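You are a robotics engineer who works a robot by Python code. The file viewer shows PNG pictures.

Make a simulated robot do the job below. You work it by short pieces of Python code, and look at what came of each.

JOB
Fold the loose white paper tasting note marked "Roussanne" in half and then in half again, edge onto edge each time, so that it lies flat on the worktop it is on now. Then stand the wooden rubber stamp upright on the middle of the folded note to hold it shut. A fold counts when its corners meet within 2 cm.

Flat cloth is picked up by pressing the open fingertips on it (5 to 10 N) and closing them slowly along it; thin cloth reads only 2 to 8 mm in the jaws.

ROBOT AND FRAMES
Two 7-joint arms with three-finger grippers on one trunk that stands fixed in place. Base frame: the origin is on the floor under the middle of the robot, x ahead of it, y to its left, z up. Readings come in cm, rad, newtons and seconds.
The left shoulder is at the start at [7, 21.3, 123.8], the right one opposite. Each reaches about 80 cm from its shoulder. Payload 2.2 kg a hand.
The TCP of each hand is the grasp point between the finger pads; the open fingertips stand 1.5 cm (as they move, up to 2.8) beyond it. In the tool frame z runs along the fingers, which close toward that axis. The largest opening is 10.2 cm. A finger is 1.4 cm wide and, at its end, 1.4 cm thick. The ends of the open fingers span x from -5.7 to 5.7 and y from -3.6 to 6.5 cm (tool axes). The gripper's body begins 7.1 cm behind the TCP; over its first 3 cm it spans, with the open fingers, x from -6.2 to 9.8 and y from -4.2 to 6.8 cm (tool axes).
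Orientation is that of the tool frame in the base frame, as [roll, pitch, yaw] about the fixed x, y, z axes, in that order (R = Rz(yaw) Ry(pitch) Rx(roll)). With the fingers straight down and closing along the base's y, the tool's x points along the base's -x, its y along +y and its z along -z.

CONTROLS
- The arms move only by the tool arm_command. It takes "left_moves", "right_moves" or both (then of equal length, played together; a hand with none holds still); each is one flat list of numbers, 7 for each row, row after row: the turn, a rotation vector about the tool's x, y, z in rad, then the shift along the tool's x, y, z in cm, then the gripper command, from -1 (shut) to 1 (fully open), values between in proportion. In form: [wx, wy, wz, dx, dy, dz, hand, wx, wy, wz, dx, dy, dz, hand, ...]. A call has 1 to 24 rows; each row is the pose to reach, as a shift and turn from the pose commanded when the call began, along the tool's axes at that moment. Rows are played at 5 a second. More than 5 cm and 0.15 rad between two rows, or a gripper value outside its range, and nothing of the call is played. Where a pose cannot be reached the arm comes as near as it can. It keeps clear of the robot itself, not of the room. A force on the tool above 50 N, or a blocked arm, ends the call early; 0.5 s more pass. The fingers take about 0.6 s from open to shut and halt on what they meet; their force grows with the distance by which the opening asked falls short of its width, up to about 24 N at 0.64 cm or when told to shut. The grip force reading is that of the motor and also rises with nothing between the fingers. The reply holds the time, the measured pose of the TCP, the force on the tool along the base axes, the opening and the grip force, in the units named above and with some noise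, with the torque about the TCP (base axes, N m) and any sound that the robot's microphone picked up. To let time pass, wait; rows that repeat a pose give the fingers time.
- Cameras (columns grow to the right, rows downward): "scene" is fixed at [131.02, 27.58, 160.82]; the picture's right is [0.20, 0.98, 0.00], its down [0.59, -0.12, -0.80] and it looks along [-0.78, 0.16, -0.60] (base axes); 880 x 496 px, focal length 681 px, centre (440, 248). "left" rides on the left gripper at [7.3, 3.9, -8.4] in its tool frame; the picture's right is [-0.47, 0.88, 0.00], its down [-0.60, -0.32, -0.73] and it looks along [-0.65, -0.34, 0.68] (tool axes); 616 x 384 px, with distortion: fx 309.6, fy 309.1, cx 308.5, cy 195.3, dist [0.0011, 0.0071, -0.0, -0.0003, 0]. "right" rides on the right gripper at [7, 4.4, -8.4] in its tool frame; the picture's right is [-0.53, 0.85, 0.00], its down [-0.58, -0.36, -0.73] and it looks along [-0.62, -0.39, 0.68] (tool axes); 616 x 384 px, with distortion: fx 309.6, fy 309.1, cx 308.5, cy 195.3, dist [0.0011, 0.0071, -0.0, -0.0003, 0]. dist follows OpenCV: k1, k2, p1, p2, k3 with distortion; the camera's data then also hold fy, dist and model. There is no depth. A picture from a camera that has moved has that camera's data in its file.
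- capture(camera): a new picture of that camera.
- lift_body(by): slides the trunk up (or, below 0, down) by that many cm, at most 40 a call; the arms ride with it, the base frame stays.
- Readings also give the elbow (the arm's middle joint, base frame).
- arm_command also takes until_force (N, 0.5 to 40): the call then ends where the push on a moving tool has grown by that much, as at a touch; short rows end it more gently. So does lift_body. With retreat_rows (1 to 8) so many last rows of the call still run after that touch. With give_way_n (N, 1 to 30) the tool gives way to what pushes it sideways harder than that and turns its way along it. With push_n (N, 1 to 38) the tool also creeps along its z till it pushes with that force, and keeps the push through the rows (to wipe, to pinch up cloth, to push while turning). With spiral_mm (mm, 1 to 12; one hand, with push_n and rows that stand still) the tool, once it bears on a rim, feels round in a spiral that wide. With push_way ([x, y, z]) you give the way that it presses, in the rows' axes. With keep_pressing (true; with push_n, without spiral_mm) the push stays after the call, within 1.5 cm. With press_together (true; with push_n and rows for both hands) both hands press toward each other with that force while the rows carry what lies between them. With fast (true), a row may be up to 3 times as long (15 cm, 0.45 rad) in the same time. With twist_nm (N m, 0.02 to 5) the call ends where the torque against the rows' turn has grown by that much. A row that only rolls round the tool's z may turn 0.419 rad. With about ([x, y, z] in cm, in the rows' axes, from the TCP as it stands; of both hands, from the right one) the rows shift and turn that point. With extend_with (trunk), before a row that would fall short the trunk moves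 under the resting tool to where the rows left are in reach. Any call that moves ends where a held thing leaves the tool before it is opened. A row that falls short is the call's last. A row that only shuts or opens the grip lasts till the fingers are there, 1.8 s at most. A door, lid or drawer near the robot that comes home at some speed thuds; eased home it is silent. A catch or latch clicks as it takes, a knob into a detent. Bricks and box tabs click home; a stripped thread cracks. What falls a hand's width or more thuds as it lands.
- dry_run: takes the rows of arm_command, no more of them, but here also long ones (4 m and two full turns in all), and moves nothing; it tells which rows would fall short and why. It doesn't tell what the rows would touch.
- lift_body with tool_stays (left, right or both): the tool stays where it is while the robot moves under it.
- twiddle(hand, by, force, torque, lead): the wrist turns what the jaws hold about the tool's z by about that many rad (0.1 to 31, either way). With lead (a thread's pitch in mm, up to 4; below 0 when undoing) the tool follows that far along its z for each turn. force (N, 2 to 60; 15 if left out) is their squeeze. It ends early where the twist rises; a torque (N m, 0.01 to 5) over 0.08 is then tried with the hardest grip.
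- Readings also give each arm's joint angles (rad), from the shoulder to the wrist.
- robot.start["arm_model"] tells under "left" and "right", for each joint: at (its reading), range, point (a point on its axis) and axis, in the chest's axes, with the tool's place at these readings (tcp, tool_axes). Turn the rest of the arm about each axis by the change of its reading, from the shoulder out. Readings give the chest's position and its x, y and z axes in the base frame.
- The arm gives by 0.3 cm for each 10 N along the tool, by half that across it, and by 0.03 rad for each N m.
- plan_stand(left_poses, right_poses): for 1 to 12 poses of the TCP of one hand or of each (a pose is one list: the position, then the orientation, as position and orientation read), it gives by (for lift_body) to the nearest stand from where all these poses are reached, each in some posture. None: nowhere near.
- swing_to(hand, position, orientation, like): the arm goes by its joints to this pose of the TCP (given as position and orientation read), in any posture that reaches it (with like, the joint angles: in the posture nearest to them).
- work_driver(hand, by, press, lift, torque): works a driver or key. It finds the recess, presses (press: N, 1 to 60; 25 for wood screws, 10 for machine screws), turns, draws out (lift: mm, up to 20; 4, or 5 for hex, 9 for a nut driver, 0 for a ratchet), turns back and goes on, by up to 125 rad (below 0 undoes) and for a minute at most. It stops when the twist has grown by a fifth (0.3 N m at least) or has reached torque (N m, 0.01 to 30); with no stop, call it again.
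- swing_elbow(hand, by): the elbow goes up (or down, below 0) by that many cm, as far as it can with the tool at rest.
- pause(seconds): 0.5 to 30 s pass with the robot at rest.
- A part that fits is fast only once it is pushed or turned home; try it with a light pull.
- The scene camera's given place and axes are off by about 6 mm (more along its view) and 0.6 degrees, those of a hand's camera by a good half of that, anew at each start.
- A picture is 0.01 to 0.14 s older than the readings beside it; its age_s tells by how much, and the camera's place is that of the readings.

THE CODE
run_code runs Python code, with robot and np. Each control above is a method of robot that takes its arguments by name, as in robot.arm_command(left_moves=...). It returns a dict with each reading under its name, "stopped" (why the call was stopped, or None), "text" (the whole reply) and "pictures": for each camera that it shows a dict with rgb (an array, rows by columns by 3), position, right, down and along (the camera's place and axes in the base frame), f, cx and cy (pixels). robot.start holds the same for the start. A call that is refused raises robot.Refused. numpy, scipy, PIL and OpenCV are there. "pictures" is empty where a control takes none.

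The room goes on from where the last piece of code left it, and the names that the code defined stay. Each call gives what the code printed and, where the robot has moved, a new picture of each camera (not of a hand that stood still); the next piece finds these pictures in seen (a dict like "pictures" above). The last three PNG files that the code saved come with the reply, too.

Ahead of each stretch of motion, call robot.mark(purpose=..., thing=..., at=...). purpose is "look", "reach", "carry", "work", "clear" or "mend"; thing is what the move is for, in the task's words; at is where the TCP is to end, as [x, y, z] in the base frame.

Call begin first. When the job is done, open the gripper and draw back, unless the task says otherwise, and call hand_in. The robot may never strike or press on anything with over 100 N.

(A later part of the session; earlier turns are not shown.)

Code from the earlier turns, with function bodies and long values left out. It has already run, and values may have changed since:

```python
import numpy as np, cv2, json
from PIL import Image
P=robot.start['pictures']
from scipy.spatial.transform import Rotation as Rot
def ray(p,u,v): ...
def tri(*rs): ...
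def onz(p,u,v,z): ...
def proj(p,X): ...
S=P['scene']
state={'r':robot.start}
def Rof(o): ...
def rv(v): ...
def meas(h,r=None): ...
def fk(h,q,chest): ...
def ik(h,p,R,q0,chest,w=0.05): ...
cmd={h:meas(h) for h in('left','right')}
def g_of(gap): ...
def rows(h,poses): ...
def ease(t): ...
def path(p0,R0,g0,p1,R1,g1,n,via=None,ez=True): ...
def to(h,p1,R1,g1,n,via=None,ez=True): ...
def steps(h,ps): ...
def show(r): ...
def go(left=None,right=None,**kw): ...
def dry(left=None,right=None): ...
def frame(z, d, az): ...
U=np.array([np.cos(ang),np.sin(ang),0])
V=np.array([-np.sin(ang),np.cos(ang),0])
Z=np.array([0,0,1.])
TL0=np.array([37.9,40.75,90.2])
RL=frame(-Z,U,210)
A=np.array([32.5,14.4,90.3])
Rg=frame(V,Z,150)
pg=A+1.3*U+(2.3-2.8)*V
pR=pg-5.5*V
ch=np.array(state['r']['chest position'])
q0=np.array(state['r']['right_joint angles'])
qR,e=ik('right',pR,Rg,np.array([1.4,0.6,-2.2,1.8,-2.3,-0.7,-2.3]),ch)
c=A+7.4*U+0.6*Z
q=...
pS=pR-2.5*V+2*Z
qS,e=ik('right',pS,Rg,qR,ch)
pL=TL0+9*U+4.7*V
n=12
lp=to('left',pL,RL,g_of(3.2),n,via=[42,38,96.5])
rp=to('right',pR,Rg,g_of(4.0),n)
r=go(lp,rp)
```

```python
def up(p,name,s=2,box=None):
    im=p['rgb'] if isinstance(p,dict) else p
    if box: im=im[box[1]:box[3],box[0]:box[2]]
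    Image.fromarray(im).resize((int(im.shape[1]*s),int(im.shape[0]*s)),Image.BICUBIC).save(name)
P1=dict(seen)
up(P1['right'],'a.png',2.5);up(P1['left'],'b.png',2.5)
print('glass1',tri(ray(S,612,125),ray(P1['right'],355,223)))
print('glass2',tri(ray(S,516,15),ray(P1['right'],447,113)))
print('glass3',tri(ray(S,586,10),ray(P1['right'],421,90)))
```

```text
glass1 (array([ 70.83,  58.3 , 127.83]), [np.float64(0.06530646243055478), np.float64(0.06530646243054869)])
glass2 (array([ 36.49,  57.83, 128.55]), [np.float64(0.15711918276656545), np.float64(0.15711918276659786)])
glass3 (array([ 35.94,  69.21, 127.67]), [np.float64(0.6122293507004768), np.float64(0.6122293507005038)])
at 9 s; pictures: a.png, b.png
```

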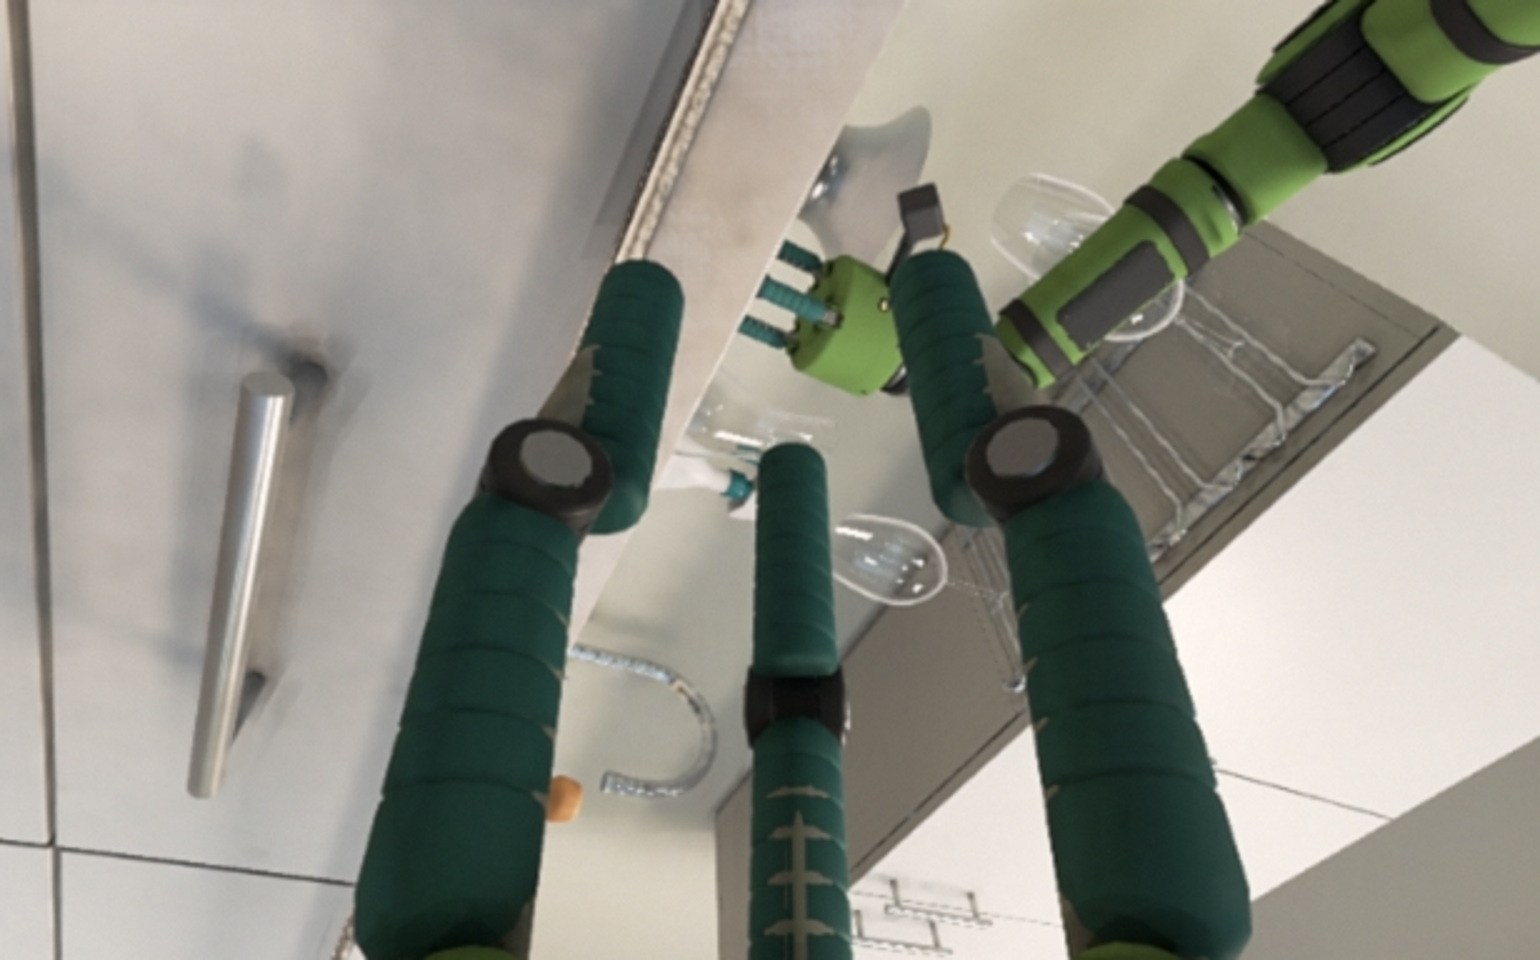

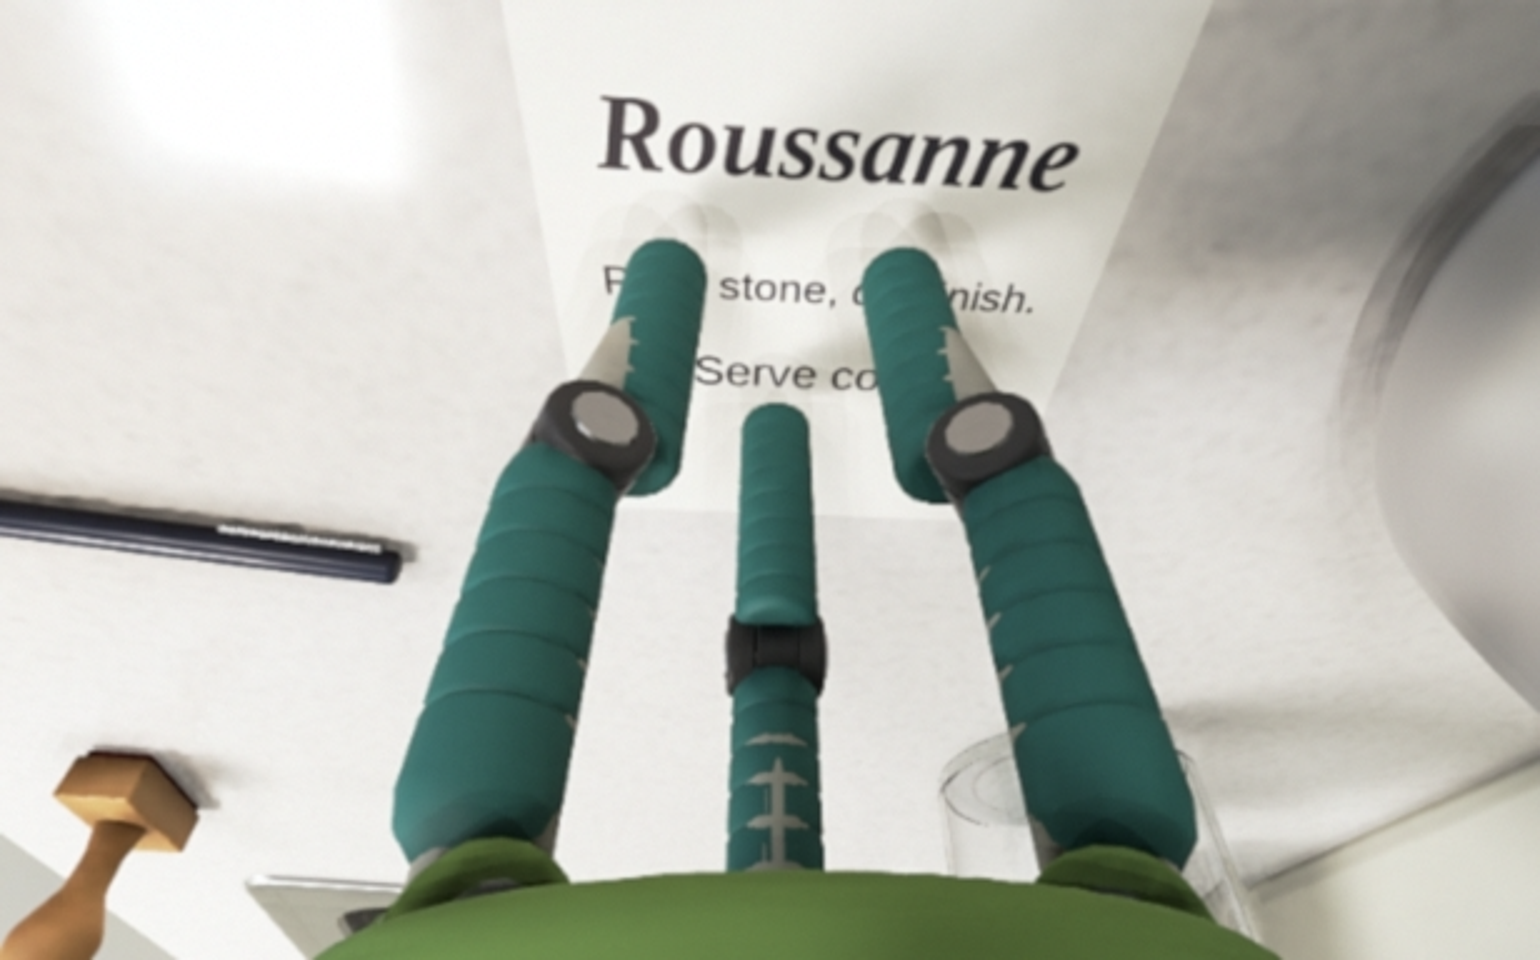

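```python
p=cmd['left'][0].copy();p[2]=92.3
robot.mark(purpose='reach',thing='tasting note',at=[p[0],p[1],93.0])
r=go(to('left',p,None,None,9,ez=False),until_force=3)
print(r['text'])
```

```text
t 10.8 stopped stopped in row 6 (left hand): the force on the tool changed by as much as was asked; the commanded pose now lies on the row's line, as far along as the tool got
left [45.9, 47.03, 93.77] [-3.14, -0.004, -2.436] F [0.8, 0.7, 0.0] M [-0.01, -0.05, -0.04] gap 3.01 0.1 elb [19.12, 47.05, 124.04] q [-0.696, 2.103, 0.319, 1.478, 2.049, -1.201, 0.791]
right [34.86, 8.72, 90.32] [1.561, 1.045, -2.964] F [-0.2, 0.2, -0.1] M [-0.01, 0.02, 0.0] gap 3.77 0.1 elb [34.36, -33.01, 108.29] q [1.436, 0.478, -2.238, 1.801, -2.339, -0.716, -2.286]
time: 10.8
left_position: [45.9, 47.03, 93.77]
left_orientation: [-3.14, -0.004, -2.436]
left_force: [0.8, 0.7, 0.0]
left_moment: [-0.01, -0.05, -0.04]
left_finger_gap: 3.01
left_finger_force: 0.1
left_joint angles: [-0.696, 2.103, 0.319, 1.478, 2.049, -1.201, 0.791]
left_elbow: [19.12, 47.05, 124.04]
right_position: [34.86, 8.72, 90.32]
right_orientation: [1.561, 1.045, -2.964]
right_force: [-0.2, 0.2, -0.1]
right_moment: [-0.01, 0.02, 0.0]
right_finger_gap: 3.77
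right_finger_force: 0.1
right_joint angles: [1.436, 0.478, -2.238, 1.801, -2.339, -0.716, -2.286]
right_elbow: [34.36, -33.01, 108.29]
left joints allow a turn about the tool's z of: [3.84, -2.618]
trunk travel left (down, up): [-67.3, 26.7]
chest position: [0.1, -0.0, 113.53]
chest axes: [[1.0, 0.0, 0.0], [0.0, 1.0, 0.0], [0.0, 0.0, 1.0]]
stopped in row 6 (left hand): the force on the tool changed by as much as was asked; the commanded pose now lies on the row's line, as far along as the tool got
at 11 s; pictures: scene, left
```

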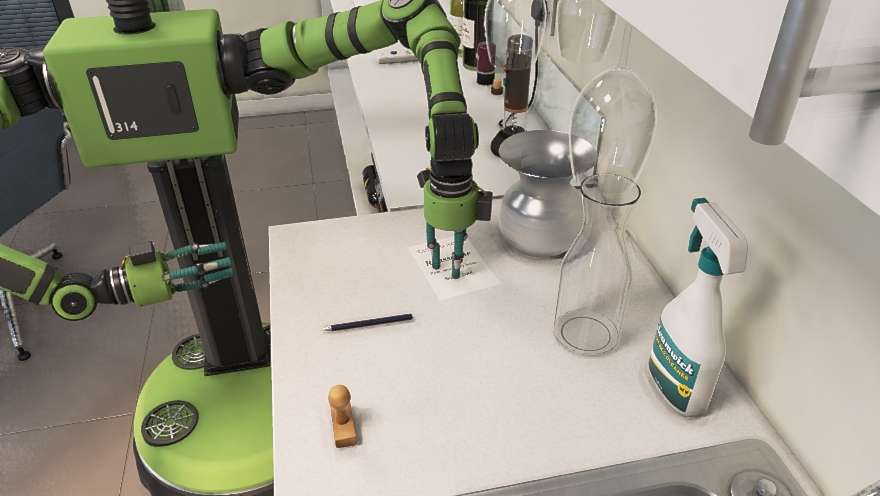

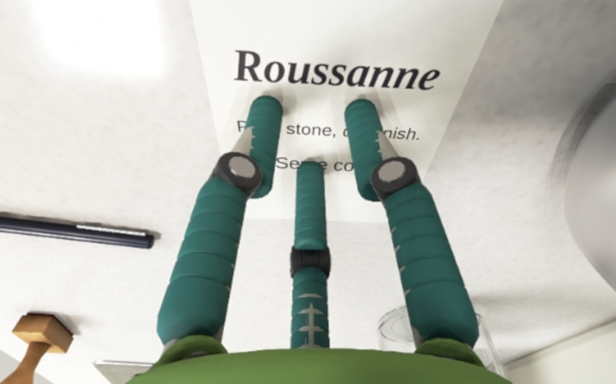

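```python
from PIL import ImageDraw
def avg(cam,n=4):
    ps=[robot.capture(camera=cam)['pictures'][cam] for i in range(n)]
    p=dict(ps[-1]);p['rgb']=np.mean([q['rgb'].astype(float) for q in ps],0).astype(np.uint8)
    for k in('position','right','down','along'):p[k]=np.mean([q[k] for q in ps],0)
    return p
def rect(p,z,x0,x1,y0,y1,s=30):
    # top view: columns = +y, rows = +x (as the scene camera sees it)
    xs=np.arange(x0,x1,1/s);ys=np.arange(y0,y1,1/s)
    X=np.stack(list(np.meshgrid(xs,ys,indexing='ij'))+[np.full((len(xs),len(ys)),z)],-1)
    uv=proj(p,X.reshape(-1,3)).reshape(2,len(xs),len(ys)).astype(np.float32)
    im=cv2.remap(p['rgb'],uv[0],uv[1],cv2.INTER_CUBIC)
    im[((X-p['position'])@p['along'])<0]=0
    return im
def grid(im,x0,x1,y0,y1,s=30,st=2,lo=None):
    if lo is not None: im=np.clip((im.astype(float)-lo)*255/(255-lo),0,255).astype(np.uint8)
    I=Image.fromarray(im);d=ImageDraw.Draw(I)
    for x in range(int(np.ceil(x0/st))*st,int(x1)+1,st):
        d.text((2,(x-x0)*s),str(x),fill=(255,0,0))
        for y in range(int(np.ceil(y0/st))*st,int(y1)+1,st):
            a,b=(y-y0)*s,(x-x0)*s;d.line([a-3,b,a+3,b],fill=(255,0,0));d.line([a,b-3,a,b+3],fill=(255,0,0))
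    for y in range(int(np.ceil(y0/st))*st,int(y1)+1,st):d.text(((y-y0)*s,2),str(y),fill=(255,0,0))
    return I
P2={c:avg(c) for c in('left','scene','right')}
box=(34,58,37,57)
ims=[np.array(grid(rect(p,90.85,*box),*box,lo=120)) for p in(P['left'],P2['left'],S)]
Image.fromarray(np.hstack(ims)).save('a.png')
box=(24,62,12,28)
ims=[np.array(grid(rect(p,90.85,*box),*box,lo=60)) for p in(P['left'],P2['left'],S)]
Image.fromarray(np.hstack(ims)).save('b.png')
# right camera: top edge of the worktop
for u,v in[(905,0),(800,215),(660,478),(572,645)]:
    o,d=ray(P1['right'],u/2.5-.5,v/2.5-.5);print(o+d*(90.85-o[2])/d[2])
```

```text
[28.69 16.52 90.85]
[33.11 16.09 90.85]
[41.22 16.43 90.85]
[48.84 16.63 90.85]
at 11 s; pictures: a.png, b.png
```

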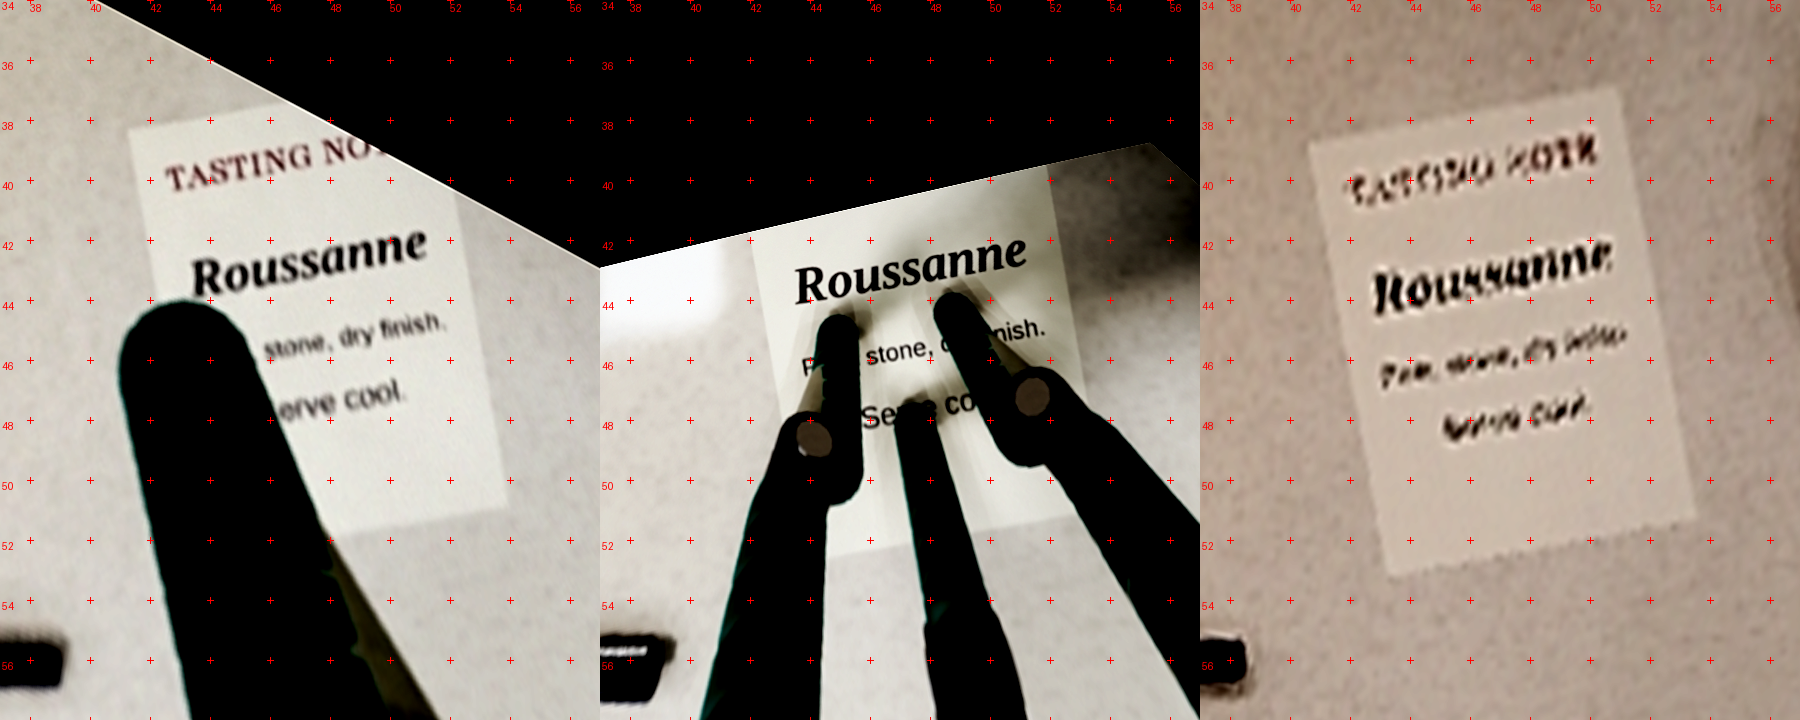

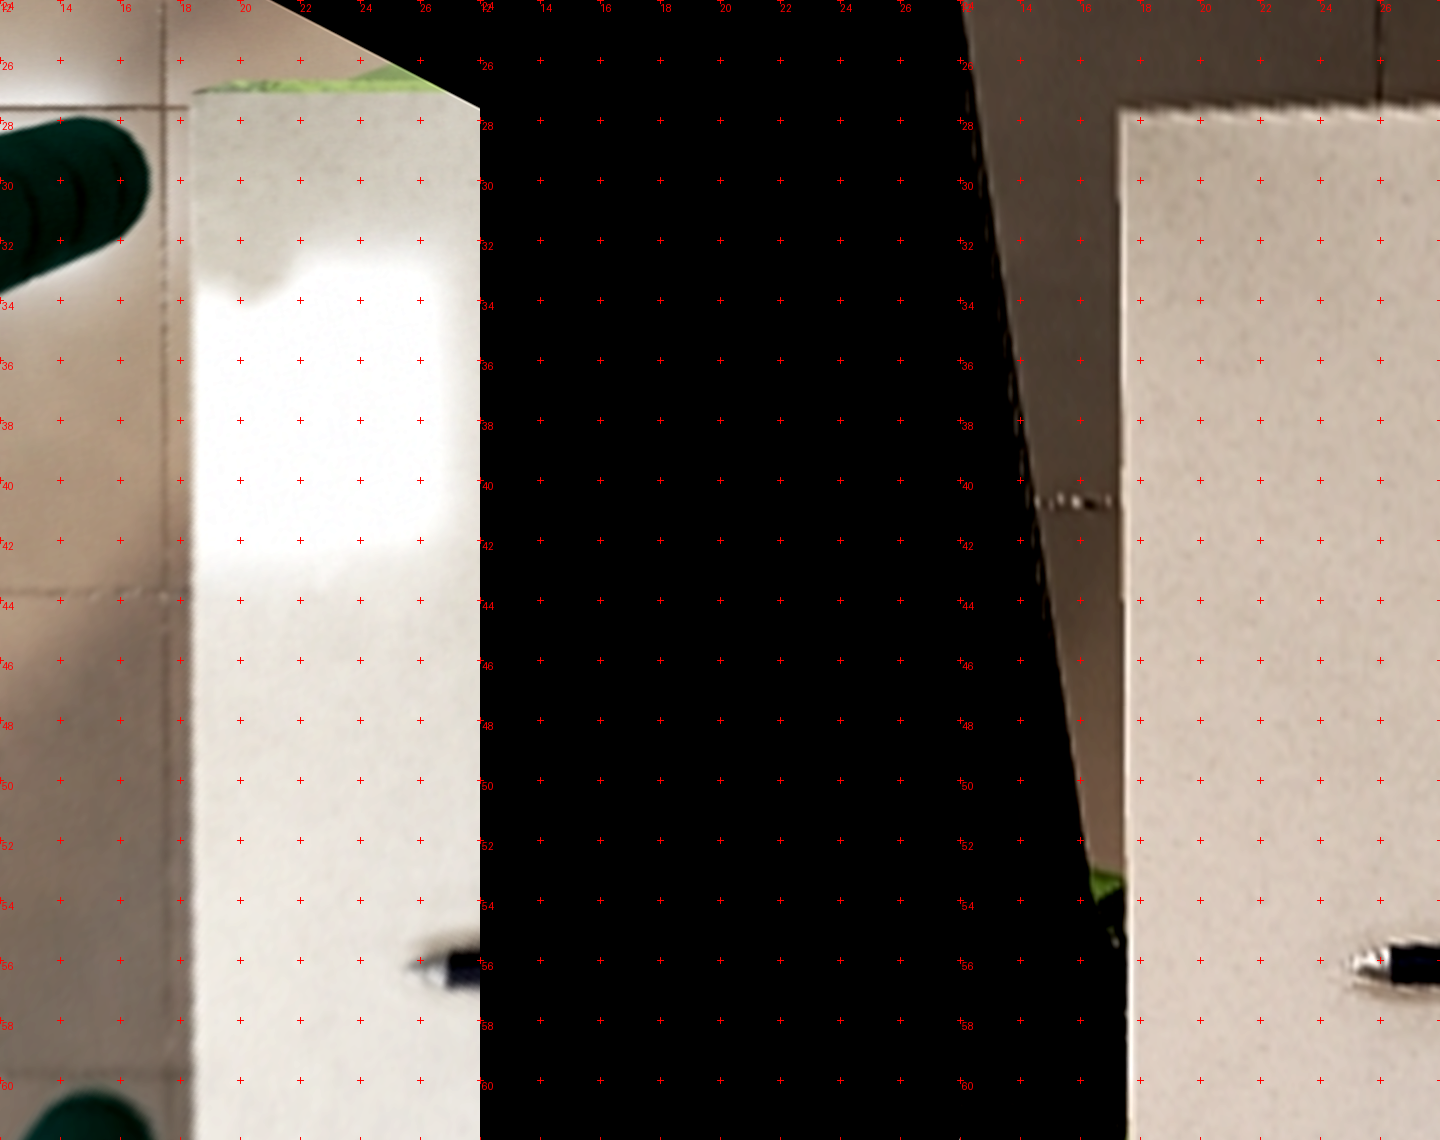

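```python
p=cmd['left'][0]+np.array([-5.7,-22.0,0])
robot.mark(purpose='work',thing='tasting note',at=p.tolist())
r=go(to('left',p,None,None,16),push_n=4)
print(r['text'][-400:])
```

```text
t 14.6 stopped None
left [39.99, 24.99, 93.72] [-3.139, -0.002, -2.427] F [0.4, 0.1, 3.6] M [0.06, 0.0, 0.0] gap 3.01 0.1 elb [22.75, 41.1, 130.22] q [-0.641, 2.393, 0.426, 2.122, 1.993, -0.953, 1.569]
right [34.83, 8.7, 90.35] [1.561, 1.045, -2.964] F [0.7, 0.3, 0.3] M [-0.03, -0.01, -0.05] gap 3.77 0.0 elb [34.36, -33.01, 108.29] q [1.436, 0.478, -2.238, 1.801, -2.339, -0.716, -2.286]
.03, -0.01, -0.05]
right_finger_gap: 3.77
right_finger_force: 0.0
right_joint angles: [1.436, 0.478, -2.238, 1.801, -2.339, -0.716, -2.286]
right_elbow: [34.36, -33.01, 108.29]
left joints allow a turn about the tool's z of: [4.712, -1.571]
trunk travel left (down, up): [-67.3, 26.7]
chest position: [0.07, -0.02, 113.53]
chest axes: [[1.0, 0.0, 0.0003], [0.0, 1.0, 0.0002], [-0.0003, -0.0002, 1.0]]
at 15 s; pictures: scene, left
```

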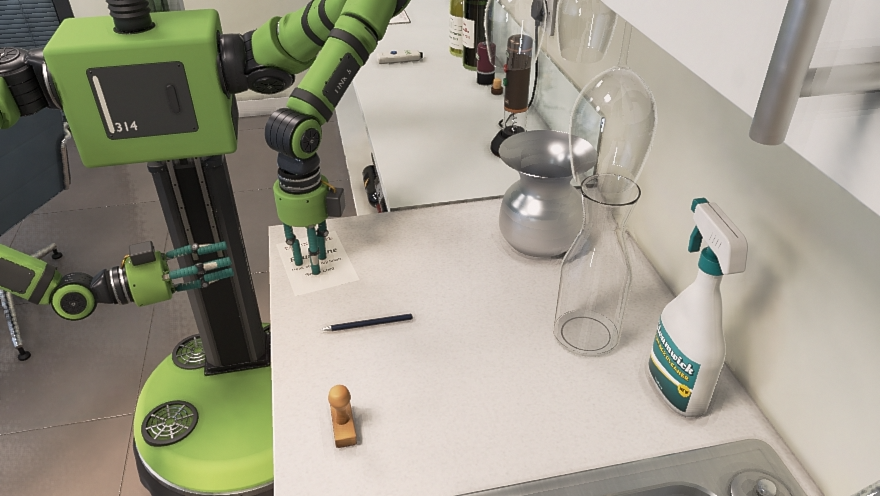

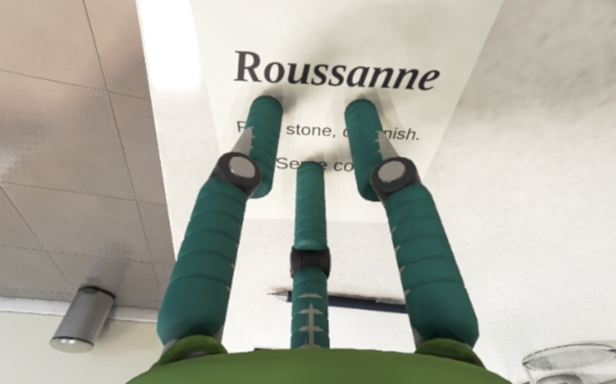

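```python
P3={c:avg(c) for c in('left','scene','right')}
for zz,name in((90.5,'a.png'),):
    box=(26,58,12,34)
    ims=[np.array(grid(rect(p,zz,*box),*box,lo=60)) for p in(P['left'],P3['left'],P3['scene'])]
    Image.fromarray(np.hstack(ims)).save(name)
def edge_y(p,z,xs,y0=15,y1=20):
    out=[]
    for x in xs:
        im=rect(p,z,x-.3,x+.3,y0,y1,50).astype(float).mean((0,2))
        g=np.convolve(np.gradient(im),np.ones(5)/5,'same');g[:4]=0;g[-4:]=0
        out.append(y0+np.argmax(g)/50)
    return np.array(out)
for zz in(90.0,90.4,90.8):
    print(zz,edge_y(P['left'],zz,[38,42,46,50]),edge_y(P3['left'],zz,[38,42,46,50]),edge_y(P3['scene'],zz,[38,42,46,50]))
```

```text
90.0 [17.94 17.94 17.92 17.94] [18.06 18.08 18.08 18.1 ] [17.26 17.3  17.36 17.34]
90.4 [18.16 18.14 18.14 18.16] [18.24 18.24 18.26 18.28] [17.32 17.36 17.4  17.4 ]
90.8 [18.38 18.36 18.36 18.36] [18.4  18.4  18.42 18.44] [17.36 17.42 17.46 17.46]
at 15 s; pictures: a.png
```

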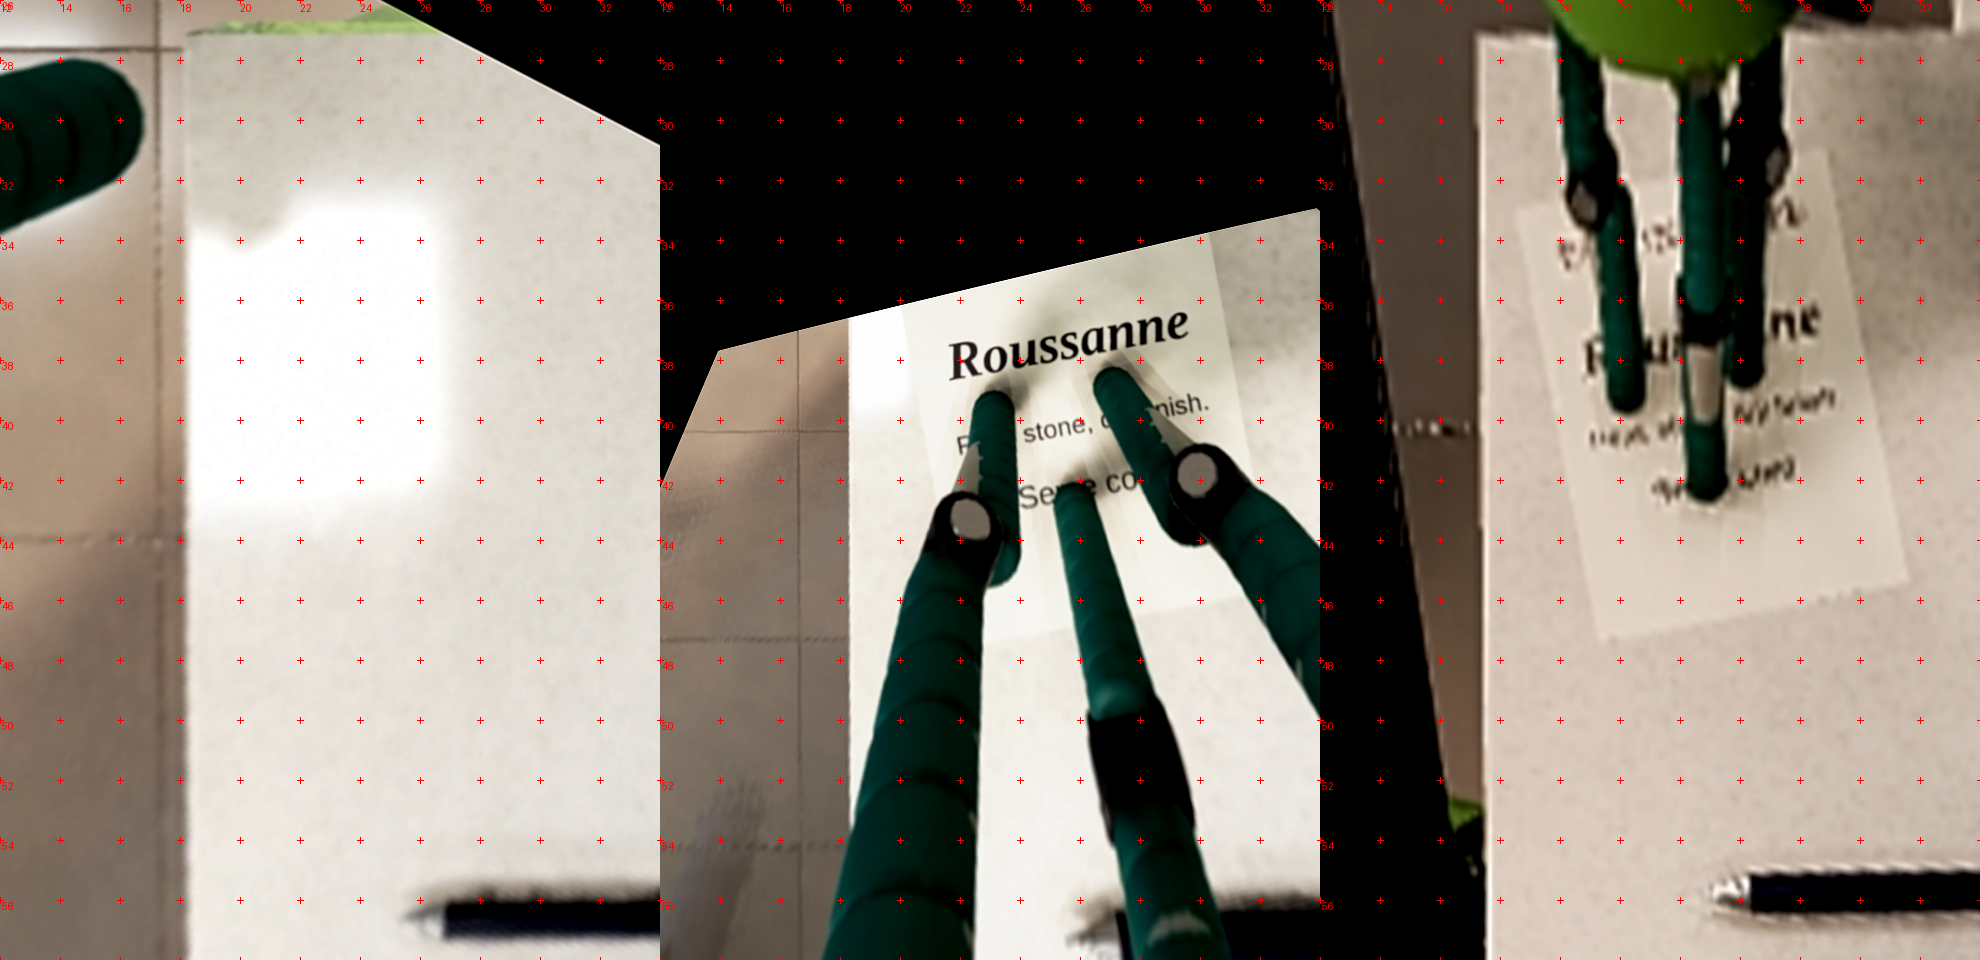

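```python
p=cmd['left'][0]+np.array([0,-4.1,0])
robot.mark(purpose='work',thing='tasting note',at=p.tolist())
r=go(to('left',p,None,None,6),push_n=4)
P4={c:avg(c) for c in('left','scene','right')}
up(P4['right'],'a.png',4,(170,0,450,280));up(P4['scene'],'b.png',7,(150,190,370,330))
```

```text
t 16.3 stopped None
left [40.23, 20.91, 93.82] [-3.141, -0.003, -2.425] F [0.3, 0.0, 2.7] M [0.05, -0.03, -0.03] gap 3.01 0.2 elb [24.88, 38.08, 131.03] q [-0.691, 2.503, 0.506, 2.131, 2.026, -0.909, 1.672]
right [34.84, 8.71, 90.34] [1.561, 1.045, -2.964] F [0.0, -0.2, 0.4] M [-0.02, 0.0, 0.02] gap 3.77 0.1 elb [34.36, -33.01, 108.29] q [1.436, 0.478, -2.238, 1.801, -2.339, -0.716, -2.286]
at 16 s; pictures: scene, left, a.png, b.png
```

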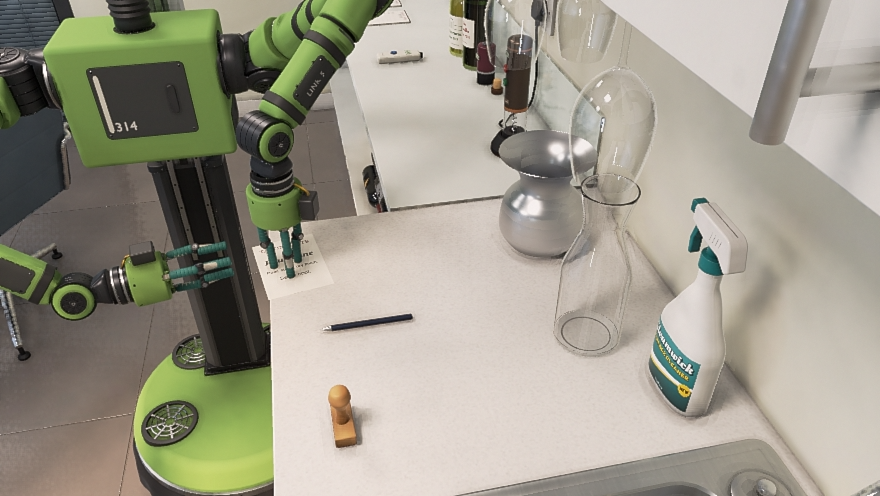

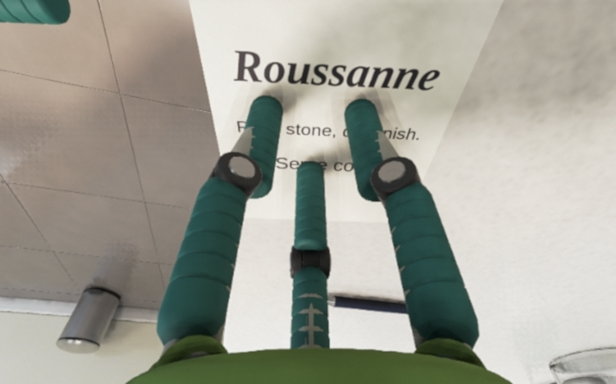

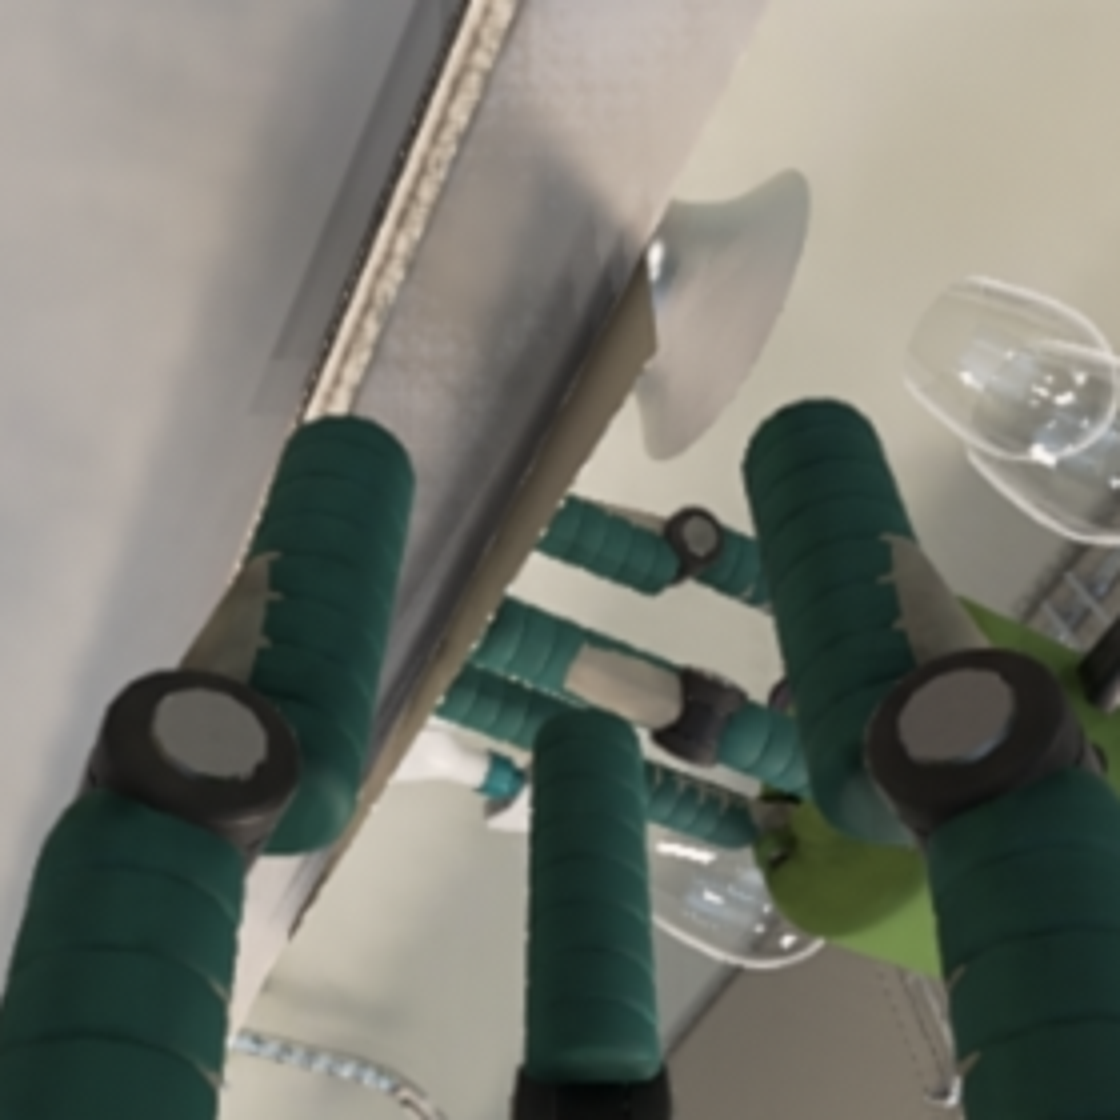

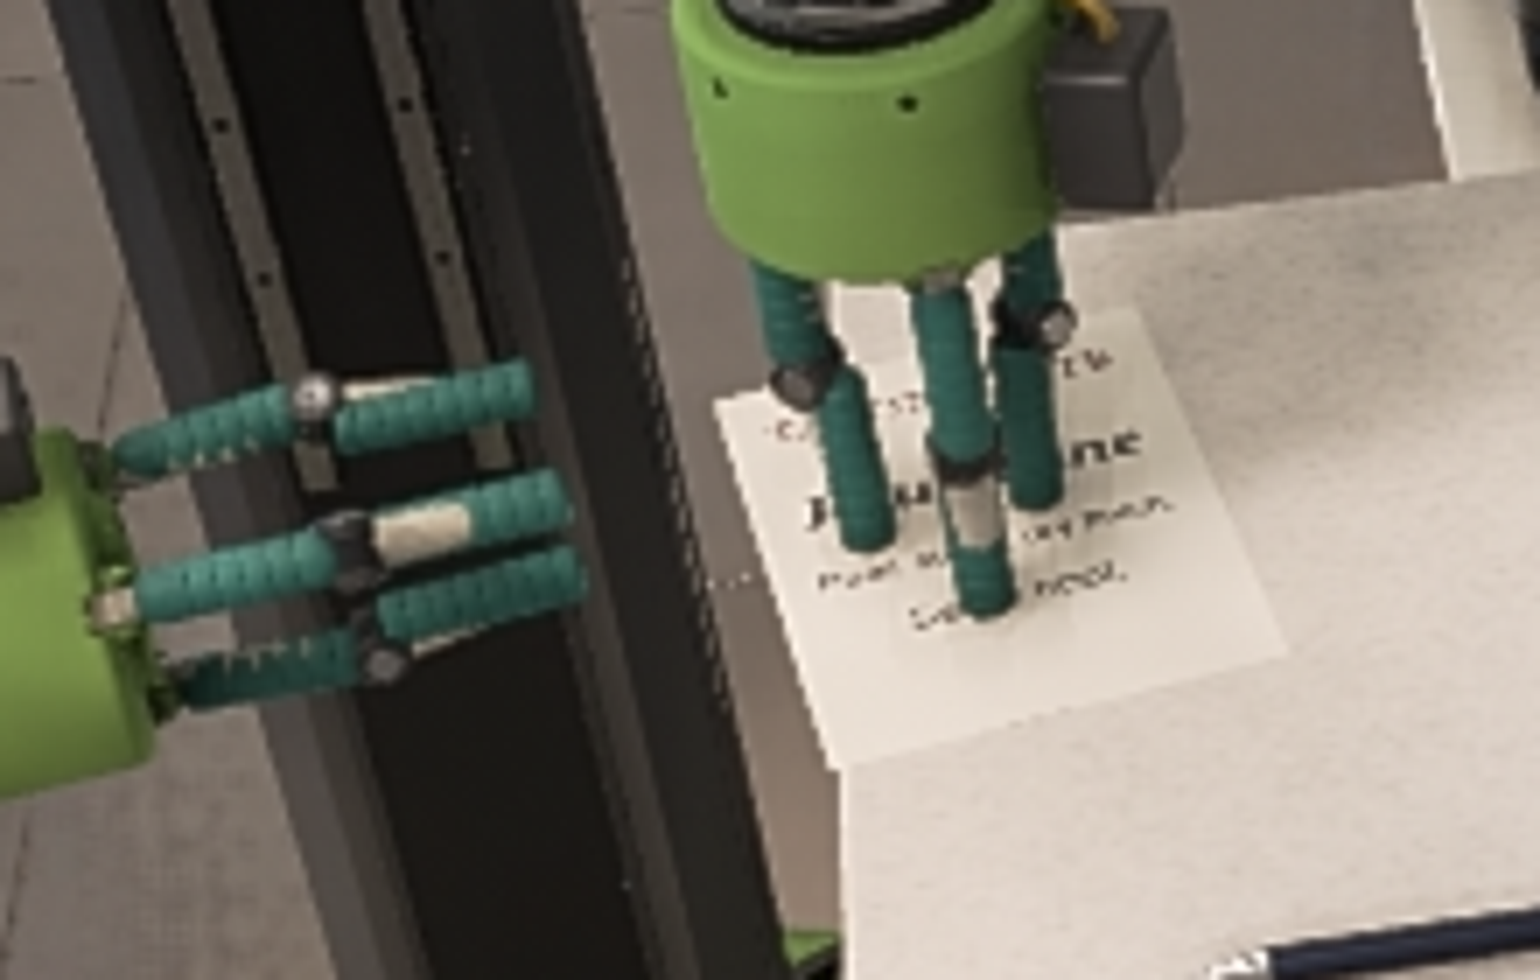

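```python
def tips(h,r=None,ext=2.8,gap=None):
    r=r or state['r'];p,R=meas(h,r);rad=(r[h+'_finger_gap'] if gap is None else gap)/2+0.7
    return [p+R@np.array([rad*np.cos(a),rad*np.sin(a),ext]) for a in np.radians([90,210,330])]
def overlay(p,name,s,box,hands=('left','right'),pts=(),ext=2.8,lines=()):
    im=Image.fromarray(p['rgb'][box[1]:box[3],box[0]:box[2]]).resize(((box[2]-box[0])*s,(box[3]-box[1])*s),Image.BICUBIC);d=ImageDraw.Draw(im)
    f=lambda X:tuple((proj(p,X)+.5-box[:2])*s)
    for h in hands:
        R=meas(h)[1]
        for t in tips(h,ext=ext):
            d.line([f(t+R@[.7*np.cos(a),.7*np.sin(a),0]) for a in np.linspace(0,2*np.pi,25)],fill=(255,0,0))
            d.line([f(t),f(t-4*R[:,2])],fill=(255,255,0))
    for X in pts:
        a,b=f(X);d.ellipse([a-4,b-4,a+4,b+4],outline=(0,0,255))
    for l in lines:d.line([f(X) for X in l],fill=(0,0,255))
    im.save(name)
def fix(p,dp=(0,0.85,0)):
    q=dict(p);q['position']=np.array(p['position'])+dp;return q
overlay(fix(P4['scene']),'a.png',7,(150,190,370,330))
overlay(P4['right'],'b.png',4,(170,0,450,280))
overlay(P4['left'],'c.png',3,(0,0,480,280))
Ac=tri(ray(fix(P4['scene']),150+715/7-.5,190+401/7-.5),ray(P4['right'],170+655/4-.5,352/4-.5));print(Ac)
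o,d=ray(P4['right'],170+644/4-.5,255/4-.5);print(o+d*(18.3-o[1])/d[1])
```

```text
(array([32.94, 15.29, 90.98]), [np.float64(0.4359726664399818), np.float64(0.4359726664399826)])
[32.19 18.3  91.41]
at 16 s; pictures: a.png, b.png, c.png
```

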